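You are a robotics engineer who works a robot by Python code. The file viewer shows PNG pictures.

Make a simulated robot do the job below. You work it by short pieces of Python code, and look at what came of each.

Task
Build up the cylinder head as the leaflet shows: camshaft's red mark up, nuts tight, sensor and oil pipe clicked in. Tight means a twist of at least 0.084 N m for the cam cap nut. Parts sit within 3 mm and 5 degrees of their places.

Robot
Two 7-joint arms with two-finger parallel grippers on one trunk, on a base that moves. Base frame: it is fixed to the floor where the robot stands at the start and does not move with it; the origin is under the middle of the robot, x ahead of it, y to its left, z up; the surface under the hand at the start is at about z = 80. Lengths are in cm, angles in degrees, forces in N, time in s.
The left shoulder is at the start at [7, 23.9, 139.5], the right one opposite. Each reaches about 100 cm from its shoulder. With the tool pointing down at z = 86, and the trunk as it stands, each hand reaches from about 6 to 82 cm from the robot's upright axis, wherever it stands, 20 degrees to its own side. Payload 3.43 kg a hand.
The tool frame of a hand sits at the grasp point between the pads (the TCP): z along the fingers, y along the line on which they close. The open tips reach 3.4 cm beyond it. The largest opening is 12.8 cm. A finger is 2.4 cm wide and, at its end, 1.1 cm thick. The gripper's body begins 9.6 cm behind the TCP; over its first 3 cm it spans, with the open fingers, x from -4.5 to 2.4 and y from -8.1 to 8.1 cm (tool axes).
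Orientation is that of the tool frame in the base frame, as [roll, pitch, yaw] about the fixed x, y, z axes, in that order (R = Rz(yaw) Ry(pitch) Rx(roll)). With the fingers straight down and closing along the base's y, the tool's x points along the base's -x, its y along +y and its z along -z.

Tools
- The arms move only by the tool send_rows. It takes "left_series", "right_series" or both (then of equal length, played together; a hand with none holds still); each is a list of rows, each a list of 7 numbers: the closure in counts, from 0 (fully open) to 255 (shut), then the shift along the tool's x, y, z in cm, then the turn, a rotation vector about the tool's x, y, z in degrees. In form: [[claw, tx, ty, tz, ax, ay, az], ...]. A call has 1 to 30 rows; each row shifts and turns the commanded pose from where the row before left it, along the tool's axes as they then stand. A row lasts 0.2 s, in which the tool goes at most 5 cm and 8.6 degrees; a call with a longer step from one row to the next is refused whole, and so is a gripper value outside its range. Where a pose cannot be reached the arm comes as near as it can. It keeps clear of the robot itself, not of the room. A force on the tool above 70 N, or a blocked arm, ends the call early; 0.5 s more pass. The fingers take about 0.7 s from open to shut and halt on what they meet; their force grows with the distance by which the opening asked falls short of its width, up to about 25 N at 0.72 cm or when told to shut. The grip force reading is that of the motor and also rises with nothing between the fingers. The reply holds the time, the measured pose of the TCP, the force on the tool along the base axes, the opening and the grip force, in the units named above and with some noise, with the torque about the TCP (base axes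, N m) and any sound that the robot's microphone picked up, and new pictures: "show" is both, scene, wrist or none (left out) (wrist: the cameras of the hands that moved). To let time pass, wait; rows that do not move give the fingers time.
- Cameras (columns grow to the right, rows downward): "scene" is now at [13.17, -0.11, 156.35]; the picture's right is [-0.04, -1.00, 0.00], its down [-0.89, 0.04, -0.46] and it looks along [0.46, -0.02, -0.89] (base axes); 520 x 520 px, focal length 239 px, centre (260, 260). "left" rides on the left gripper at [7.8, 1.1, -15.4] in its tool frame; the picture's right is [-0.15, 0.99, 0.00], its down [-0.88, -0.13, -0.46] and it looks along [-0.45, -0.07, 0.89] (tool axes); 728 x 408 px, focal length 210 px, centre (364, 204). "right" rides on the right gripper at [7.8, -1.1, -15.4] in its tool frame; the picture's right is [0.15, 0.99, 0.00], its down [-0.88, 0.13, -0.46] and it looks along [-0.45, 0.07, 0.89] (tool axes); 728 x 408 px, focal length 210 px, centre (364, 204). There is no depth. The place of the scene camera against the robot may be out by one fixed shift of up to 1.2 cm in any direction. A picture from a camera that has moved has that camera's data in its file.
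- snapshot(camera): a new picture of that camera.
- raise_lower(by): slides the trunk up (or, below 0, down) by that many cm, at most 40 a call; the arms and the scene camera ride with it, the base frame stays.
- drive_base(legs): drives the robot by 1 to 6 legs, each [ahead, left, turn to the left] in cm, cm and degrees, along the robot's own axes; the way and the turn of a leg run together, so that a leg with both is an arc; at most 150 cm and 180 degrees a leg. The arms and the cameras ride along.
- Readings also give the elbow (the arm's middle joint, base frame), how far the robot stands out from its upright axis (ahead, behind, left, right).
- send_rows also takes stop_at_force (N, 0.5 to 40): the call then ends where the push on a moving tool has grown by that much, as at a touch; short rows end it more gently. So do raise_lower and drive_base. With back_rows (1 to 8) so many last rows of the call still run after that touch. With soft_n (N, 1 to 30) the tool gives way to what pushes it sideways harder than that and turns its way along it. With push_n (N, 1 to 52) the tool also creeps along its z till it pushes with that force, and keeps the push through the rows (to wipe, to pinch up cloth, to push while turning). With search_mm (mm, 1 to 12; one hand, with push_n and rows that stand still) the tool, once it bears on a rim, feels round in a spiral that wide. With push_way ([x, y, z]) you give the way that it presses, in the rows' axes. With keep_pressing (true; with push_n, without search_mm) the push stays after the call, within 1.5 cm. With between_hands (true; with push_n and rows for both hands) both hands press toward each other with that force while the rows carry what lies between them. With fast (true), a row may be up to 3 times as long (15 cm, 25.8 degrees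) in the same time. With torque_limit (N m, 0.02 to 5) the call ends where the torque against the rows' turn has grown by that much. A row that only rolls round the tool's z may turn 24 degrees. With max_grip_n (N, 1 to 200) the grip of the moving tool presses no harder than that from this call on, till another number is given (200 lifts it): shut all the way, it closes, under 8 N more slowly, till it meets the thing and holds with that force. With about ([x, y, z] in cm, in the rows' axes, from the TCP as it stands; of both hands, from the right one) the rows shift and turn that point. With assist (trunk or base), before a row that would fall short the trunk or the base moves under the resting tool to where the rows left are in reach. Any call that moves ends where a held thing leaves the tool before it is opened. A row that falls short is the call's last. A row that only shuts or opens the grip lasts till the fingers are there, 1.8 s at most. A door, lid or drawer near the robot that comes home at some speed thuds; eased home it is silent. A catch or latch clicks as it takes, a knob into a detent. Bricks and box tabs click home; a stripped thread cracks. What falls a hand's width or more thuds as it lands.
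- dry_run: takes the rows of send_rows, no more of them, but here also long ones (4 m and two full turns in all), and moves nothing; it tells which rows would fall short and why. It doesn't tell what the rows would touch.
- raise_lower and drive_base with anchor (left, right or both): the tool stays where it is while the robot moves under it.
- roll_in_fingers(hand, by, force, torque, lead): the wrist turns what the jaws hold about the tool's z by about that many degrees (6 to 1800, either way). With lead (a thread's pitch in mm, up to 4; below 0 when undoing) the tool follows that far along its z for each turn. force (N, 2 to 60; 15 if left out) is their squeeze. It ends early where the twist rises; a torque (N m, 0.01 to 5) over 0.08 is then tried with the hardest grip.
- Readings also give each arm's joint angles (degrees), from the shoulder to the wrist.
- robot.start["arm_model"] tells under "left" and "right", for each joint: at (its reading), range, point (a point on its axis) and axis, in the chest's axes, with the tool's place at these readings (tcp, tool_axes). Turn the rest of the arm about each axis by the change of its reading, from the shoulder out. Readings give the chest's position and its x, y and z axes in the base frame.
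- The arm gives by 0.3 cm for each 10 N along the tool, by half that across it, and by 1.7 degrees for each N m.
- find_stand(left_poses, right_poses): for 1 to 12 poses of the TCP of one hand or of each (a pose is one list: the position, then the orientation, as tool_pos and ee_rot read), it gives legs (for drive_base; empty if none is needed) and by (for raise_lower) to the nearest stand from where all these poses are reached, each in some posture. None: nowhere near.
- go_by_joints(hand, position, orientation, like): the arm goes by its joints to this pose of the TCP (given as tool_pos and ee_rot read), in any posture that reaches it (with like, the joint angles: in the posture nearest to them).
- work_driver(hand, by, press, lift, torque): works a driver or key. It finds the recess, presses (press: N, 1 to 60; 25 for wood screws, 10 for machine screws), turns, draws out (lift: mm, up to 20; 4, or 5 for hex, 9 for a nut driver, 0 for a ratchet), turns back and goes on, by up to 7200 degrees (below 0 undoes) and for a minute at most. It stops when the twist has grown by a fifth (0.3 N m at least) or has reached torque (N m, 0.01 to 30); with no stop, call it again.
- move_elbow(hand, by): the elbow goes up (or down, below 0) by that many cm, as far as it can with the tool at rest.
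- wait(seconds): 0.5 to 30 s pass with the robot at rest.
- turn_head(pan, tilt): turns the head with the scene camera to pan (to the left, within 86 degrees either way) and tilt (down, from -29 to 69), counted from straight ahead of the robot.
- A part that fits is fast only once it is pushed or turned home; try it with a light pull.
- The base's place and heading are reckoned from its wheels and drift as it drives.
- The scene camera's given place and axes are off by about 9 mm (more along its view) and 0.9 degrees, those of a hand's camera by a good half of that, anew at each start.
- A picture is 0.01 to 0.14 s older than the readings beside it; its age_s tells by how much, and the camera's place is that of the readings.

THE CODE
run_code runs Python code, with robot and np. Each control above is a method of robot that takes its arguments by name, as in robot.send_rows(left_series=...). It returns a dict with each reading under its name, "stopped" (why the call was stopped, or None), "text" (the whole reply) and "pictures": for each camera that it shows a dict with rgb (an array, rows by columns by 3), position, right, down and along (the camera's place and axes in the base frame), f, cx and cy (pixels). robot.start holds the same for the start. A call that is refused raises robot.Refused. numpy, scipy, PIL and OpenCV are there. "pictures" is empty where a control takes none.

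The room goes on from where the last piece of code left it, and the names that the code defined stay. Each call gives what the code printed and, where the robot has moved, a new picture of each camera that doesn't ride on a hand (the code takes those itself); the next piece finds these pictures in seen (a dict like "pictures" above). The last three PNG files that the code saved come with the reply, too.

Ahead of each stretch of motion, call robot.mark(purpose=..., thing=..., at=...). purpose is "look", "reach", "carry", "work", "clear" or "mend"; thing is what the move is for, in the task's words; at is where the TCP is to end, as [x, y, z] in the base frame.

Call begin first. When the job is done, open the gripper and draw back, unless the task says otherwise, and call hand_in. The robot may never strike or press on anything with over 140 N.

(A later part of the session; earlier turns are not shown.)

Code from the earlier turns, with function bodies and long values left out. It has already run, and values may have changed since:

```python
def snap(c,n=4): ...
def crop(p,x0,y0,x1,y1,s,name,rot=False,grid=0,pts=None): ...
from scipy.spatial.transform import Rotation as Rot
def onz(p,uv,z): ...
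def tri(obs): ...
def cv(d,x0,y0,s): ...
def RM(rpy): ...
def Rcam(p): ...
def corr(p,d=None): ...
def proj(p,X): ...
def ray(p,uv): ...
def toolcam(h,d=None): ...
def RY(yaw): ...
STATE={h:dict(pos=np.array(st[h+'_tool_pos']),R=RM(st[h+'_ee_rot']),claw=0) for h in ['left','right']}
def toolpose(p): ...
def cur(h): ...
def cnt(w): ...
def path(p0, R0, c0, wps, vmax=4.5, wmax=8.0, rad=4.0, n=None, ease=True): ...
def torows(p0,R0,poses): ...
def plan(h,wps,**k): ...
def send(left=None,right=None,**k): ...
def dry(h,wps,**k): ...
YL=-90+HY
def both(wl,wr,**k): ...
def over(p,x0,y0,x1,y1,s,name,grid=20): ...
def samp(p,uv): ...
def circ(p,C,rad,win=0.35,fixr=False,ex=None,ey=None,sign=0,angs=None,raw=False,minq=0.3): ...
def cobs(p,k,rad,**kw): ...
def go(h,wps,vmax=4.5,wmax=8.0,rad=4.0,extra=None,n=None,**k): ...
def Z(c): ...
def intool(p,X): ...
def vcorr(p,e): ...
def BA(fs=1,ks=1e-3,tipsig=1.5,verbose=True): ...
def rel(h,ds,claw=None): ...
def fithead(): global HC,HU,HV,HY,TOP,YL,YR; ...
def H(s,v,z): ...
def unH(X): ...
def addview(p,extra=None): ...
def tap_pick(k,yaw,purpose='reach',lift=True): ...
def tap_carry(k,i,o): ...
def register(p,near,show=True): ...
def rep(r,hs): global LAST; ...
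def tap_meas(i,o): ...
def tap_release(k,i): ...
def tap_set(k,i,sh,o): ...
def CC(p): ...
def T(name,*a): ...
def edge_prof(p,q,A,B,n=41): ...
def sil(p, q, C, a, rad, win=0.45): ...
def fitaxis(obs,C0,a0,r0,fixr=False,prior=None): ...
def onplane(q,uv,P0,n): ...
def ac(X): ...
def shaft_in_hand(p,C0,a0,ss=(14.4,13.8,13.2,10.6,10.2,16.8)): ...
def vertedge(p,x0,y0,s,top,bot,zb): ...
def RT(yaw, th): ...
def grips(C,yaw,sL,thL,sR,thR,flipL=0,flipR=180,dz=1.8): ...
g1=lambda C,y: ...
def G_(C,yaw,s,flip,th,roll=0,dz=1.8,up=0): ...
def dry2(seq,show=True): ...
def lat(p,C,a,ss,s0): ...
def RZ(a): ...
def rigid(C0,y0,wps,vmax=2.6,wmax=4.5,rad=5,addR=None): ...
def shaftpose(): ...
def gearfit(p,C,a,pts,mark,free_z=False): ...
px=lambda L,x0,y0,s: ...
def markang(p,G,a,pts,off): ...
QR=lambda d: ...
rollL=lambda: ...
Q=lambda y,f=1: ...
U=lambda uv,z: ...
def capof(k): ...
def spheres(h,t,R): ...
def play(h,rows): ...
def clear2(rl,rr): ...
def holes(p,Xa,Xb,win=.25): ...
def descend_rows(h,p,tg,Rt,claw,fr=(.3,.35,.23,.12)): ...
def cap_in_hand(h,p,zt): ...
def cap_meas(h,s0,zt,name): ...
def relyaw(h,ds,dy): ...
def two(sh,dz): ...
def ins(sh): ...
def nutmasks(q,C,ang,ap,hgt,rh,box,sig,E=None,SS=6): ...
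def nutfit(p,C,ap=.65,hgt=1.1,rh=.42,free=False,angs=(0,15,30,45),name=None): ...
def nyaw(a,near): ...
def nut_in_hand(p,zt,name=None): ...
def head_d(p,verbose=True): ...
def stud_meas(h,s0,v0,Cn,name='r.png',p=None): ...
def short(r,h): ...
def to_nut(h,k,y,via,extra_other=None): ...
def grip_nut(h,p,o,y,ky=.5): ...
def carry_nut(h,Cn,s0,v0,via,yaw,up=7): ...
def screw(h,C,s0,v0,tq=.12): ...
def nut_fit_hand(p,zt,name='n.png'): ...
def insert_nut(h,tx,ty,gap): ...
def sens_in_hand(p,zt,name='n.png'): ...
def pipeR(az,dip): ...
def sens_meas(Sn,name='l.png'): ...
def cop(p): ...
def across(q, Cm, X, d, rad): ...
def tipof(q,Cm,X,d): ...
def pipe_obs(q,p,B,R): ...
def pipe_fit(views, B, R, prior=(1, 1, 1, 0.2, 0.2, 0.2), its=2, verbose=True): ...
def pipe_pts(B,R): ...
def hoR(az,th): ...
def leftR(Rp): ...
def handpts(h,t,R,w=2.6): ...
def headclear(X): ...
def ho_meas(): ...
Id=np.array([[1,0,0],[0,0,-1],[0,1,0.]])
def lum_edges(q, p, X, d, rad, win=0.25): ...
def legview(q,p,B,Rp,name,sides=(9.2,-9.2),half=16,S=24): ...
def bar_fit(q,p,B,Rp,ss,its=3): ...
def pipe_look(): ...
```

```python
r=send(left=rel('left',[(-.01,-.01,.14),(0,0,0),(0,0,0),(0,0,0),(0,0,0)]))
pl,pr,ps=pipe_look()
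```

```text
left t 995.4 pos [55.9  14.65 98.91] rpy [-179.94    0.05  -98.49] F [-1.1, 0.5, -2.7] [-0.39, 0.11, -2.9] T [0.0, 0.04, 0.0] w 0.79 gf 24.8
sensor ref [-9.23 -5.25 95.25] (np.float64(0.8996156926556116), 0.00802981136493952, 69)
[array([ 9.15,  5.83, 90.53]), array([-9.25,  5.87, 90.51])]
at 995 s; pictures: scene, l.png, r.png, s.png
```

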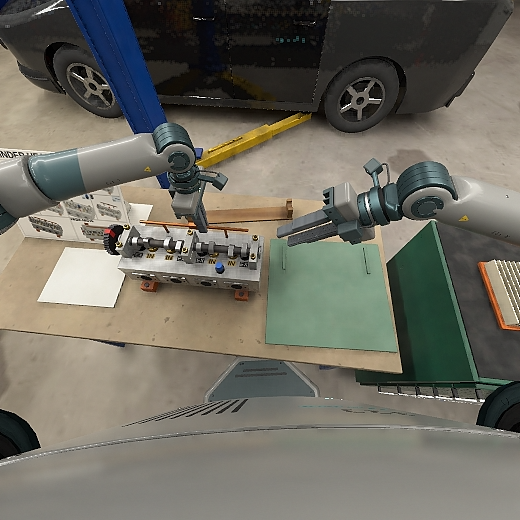

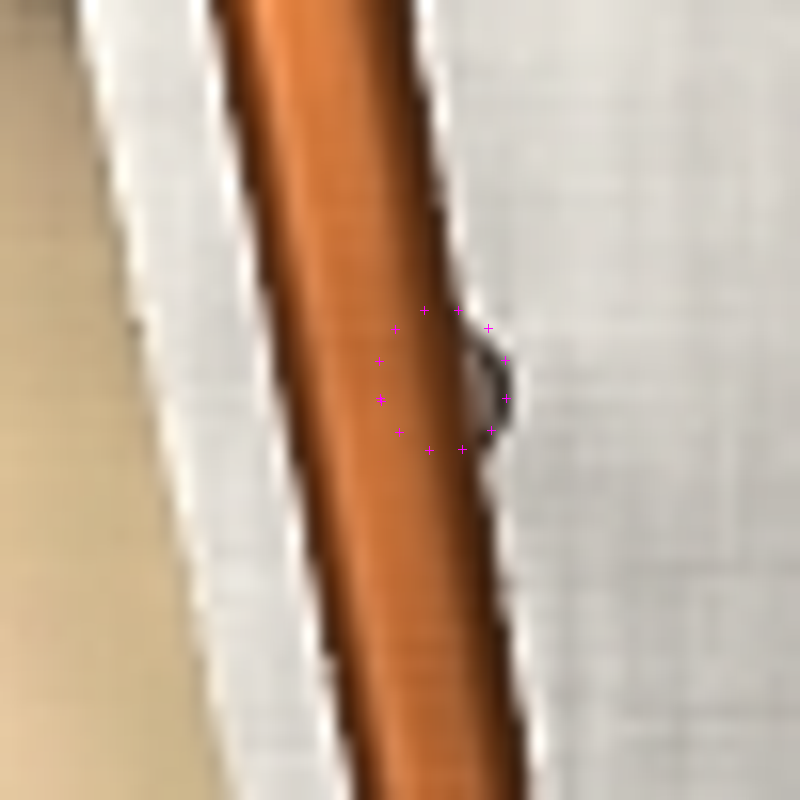

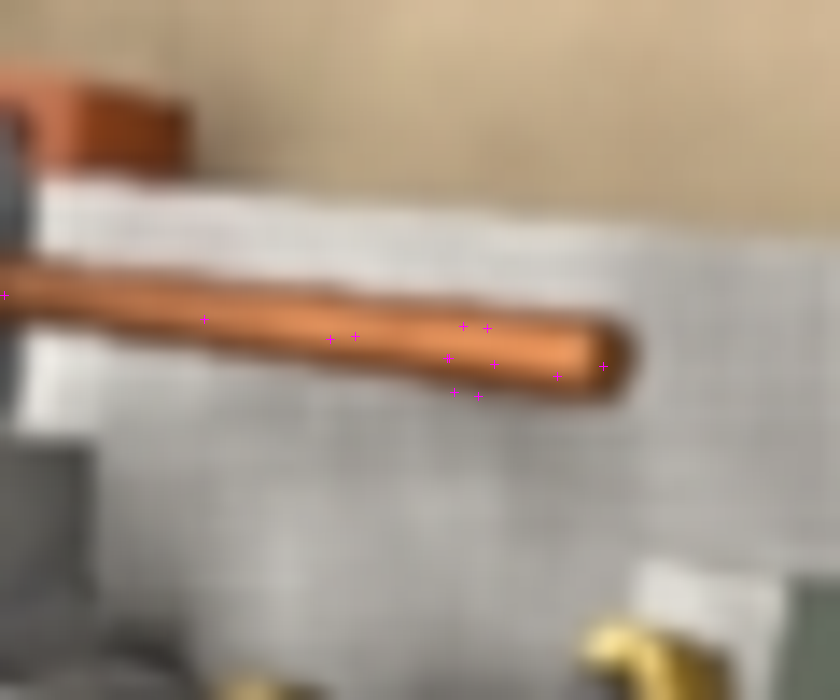

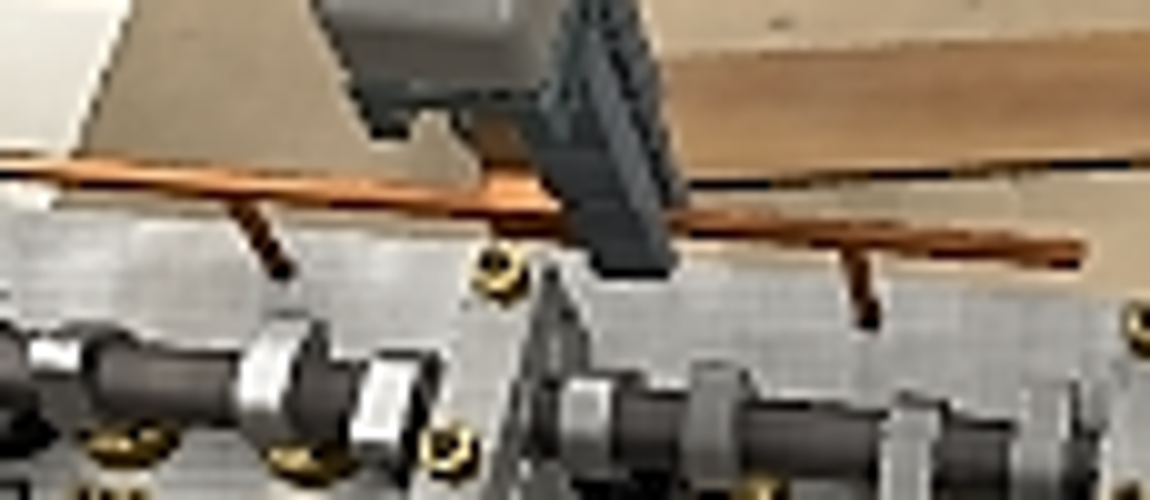

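```python
tl,Rl=cur('left'); tr,Rr=cur('right'); o=cnt(2.2)
endl=np.array([49,24,116.]); endr=np.array([42,-20,114.])
robot.mark(purpose='clear',thing='oil pipe',at=[float(x) for x in endl])
pre=[[255,0,0,.16,0,0,0],[o,0,0,0,0,0,0],[o,0,0,0,0,0,0],[o,0,0,-1,0,0,0],[o,0,0,-2,0,0,0]]
t2=tl+[0,0,3]
rl=pre+torows(t2,Rl,path(t2,Rl,o,[(tl+[0,0,8],None,cnt(3)),(endl,RY(YL),0)],ease=False,n=7))
c0=STATE['right']['claw']
rr=plan('right',[(endr,hoR(-10,25),0)],n=len(rl))
print(clear2(rl,rr).min(),robot.dry_run(left_series=rl,right_series=rr)['text'])
r=send(left=rl,right=rr)
pl=snap('left',5); pr=snap('right',5); ps=snap('scene',8)
crop(pl,200,0,560,280,3.4,'l.png'); crop(ps,90,190,290,310,6,'s.png'); crop(pr,150,0,560,280,3,'r.png')
```

```text
12.5 every row is in reach
left t 998.4 pos [ 49.2   23.97 115.78] rpy [-179.9    -0.26  -98.55] F [-0.7, -0.7, 0.0]  T [0.0, 0.01, -0.01] w 12.78 gf 0.1
right t 998.4 pos [ 41.99 -19.98 113.91] rpy [-155.02   -0.23  -10.03] F [0.6, 0.1, -0.4]  T [-0.01, -0.03, 0.02] w 12.79 gf 0.1
at 998 s; pictures: scene, l.png, s.png, r.png
```

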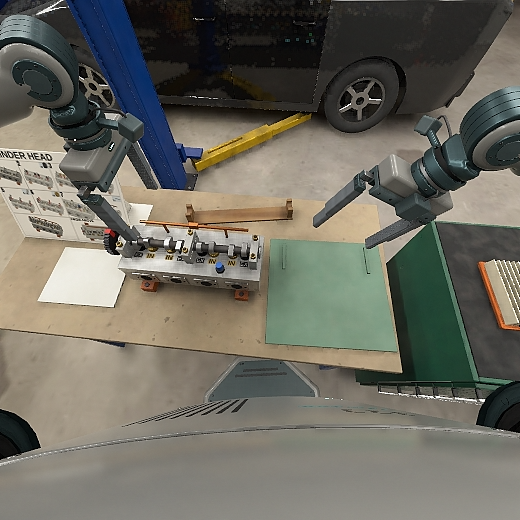

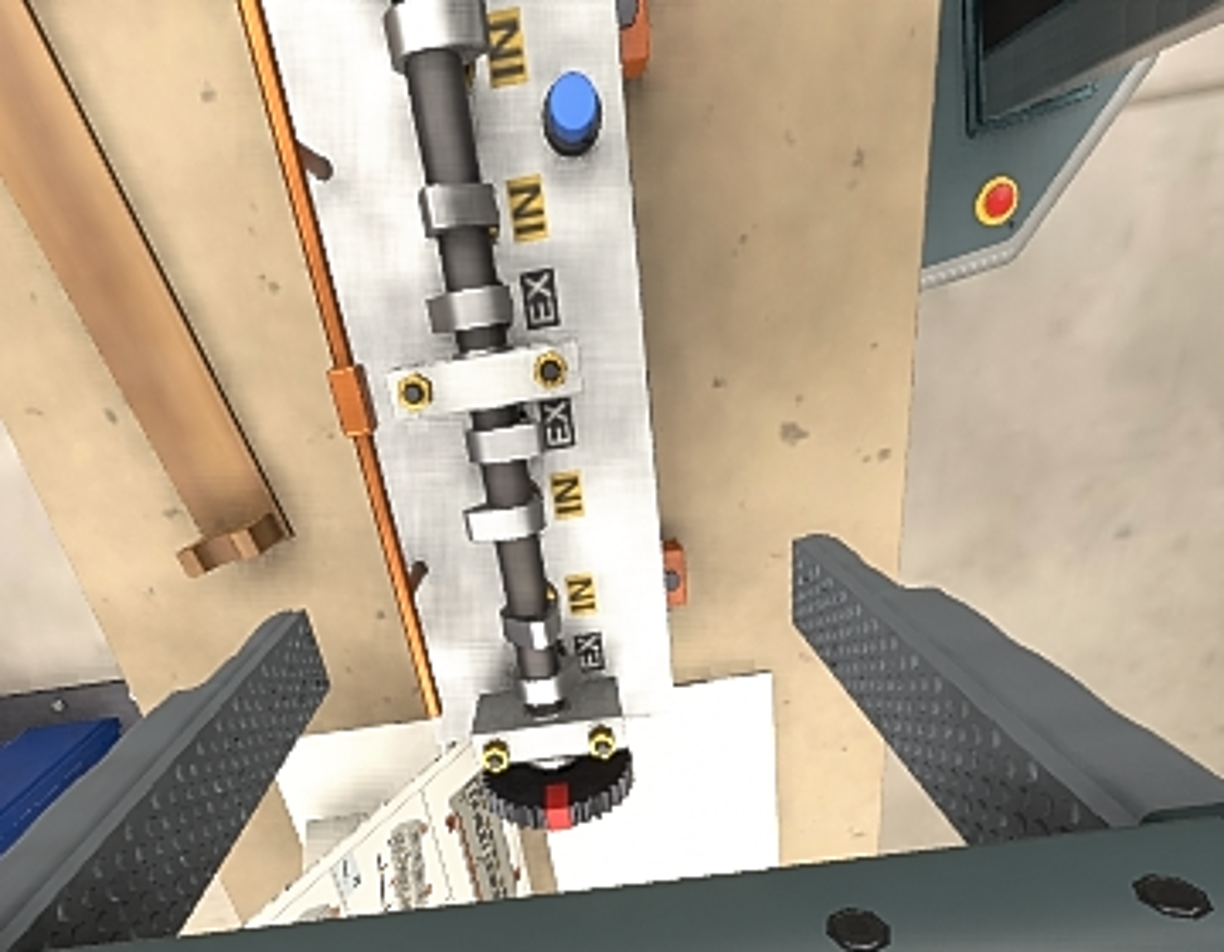

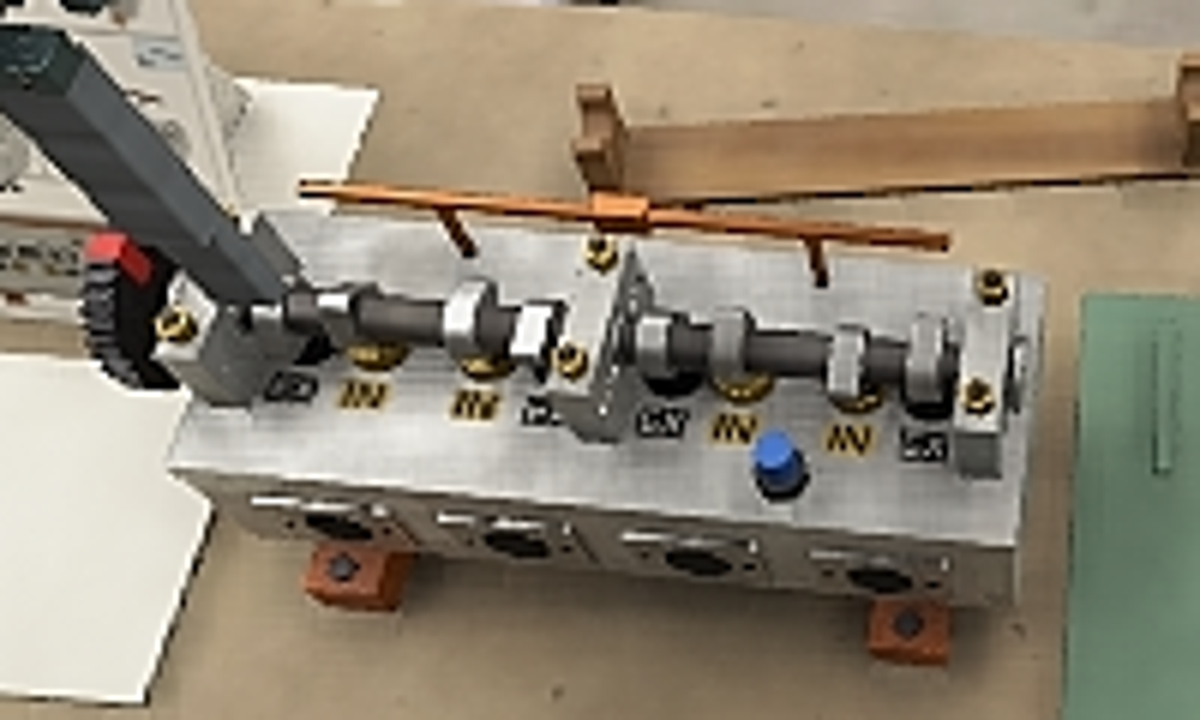

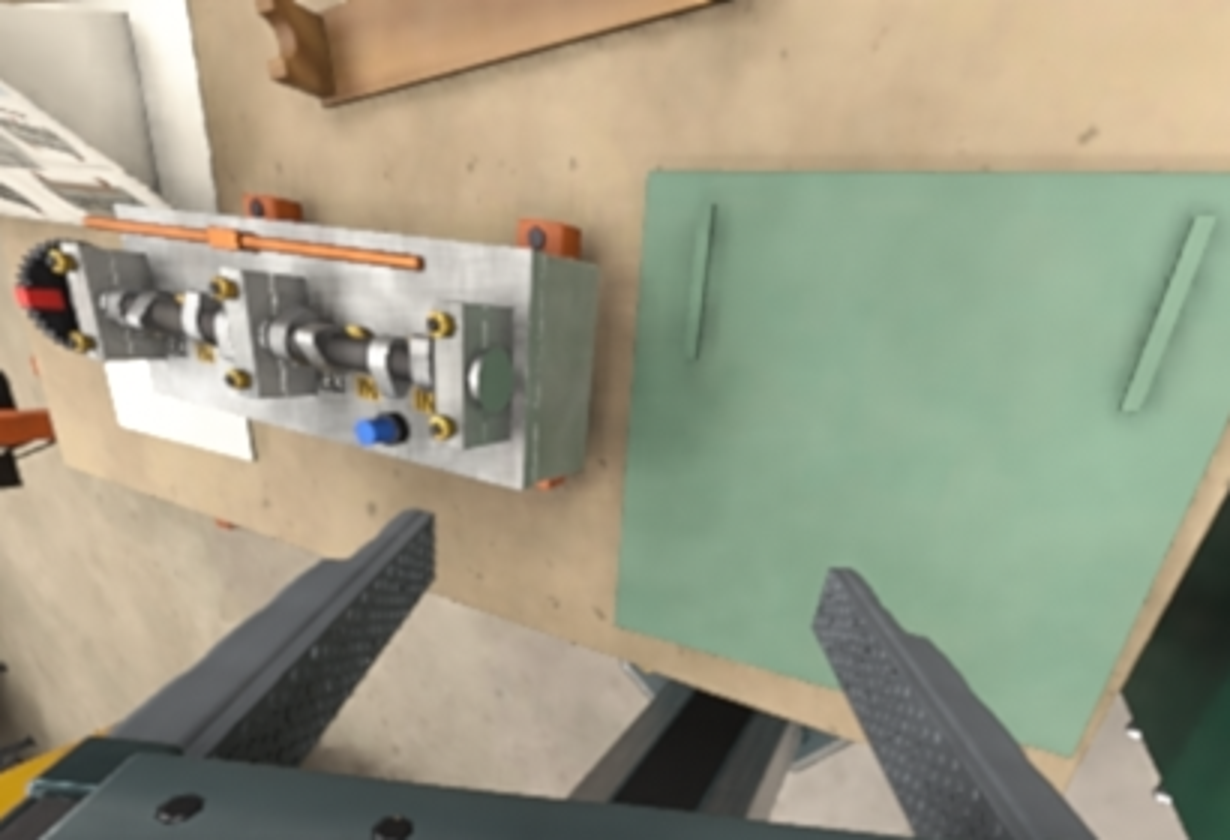

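```python
I=pl['rgb'].astype(float); m=(I[...,0]>200)&(I[...,1]<130)&(I[...,2]<130); m[:232]=0; m[250:]=0; m[:,:355]=0; m[:,375:]=0
ys,xs=np.nonzero(m); X=unH(onz(corr(pl),(xs.mean()+.5,ys.mean()+.5),99.3))
nv=np.mean([unH(onz(corr(pl),(200+u/3.4,v/3.4),98.56))[1] for u,v in[(495,756),(603,742)]])
print('mark',X,'angle %.1f'%np.degrees((X[1]-nv)/4.45))
Rp0=RY(YL)@Id; B,R=pipe_fit([(corr(pl),pl),(corr(pr),pr),(corr(ps),ps)],H(0,5.9,96.5),Rp0); print(unH(B),np.degrees(Rot.from_matrix(Rp0.T@R).as_rotvec()))
print(unH(circ(pl,H(-9.2,-5.2,95.25),.88,win=.25)[0]))
```

```text
mark [21.95  0.02 99.3 ] angle 0.8
n [(37, np.int64(1)), (62, np.int64(22)), (30, np.int64(16))] rms 0.31 w bar 0.89 w leg 0.9412158257567848
[ 0.08  5.99 96.46] [ 0.91 -0.17  0.05]
[-9.23 -5.14 95.25]
at 998 s; pictures: none, as the robot has not moved
```

Request:
hand_in()

```text
Handed in.
```

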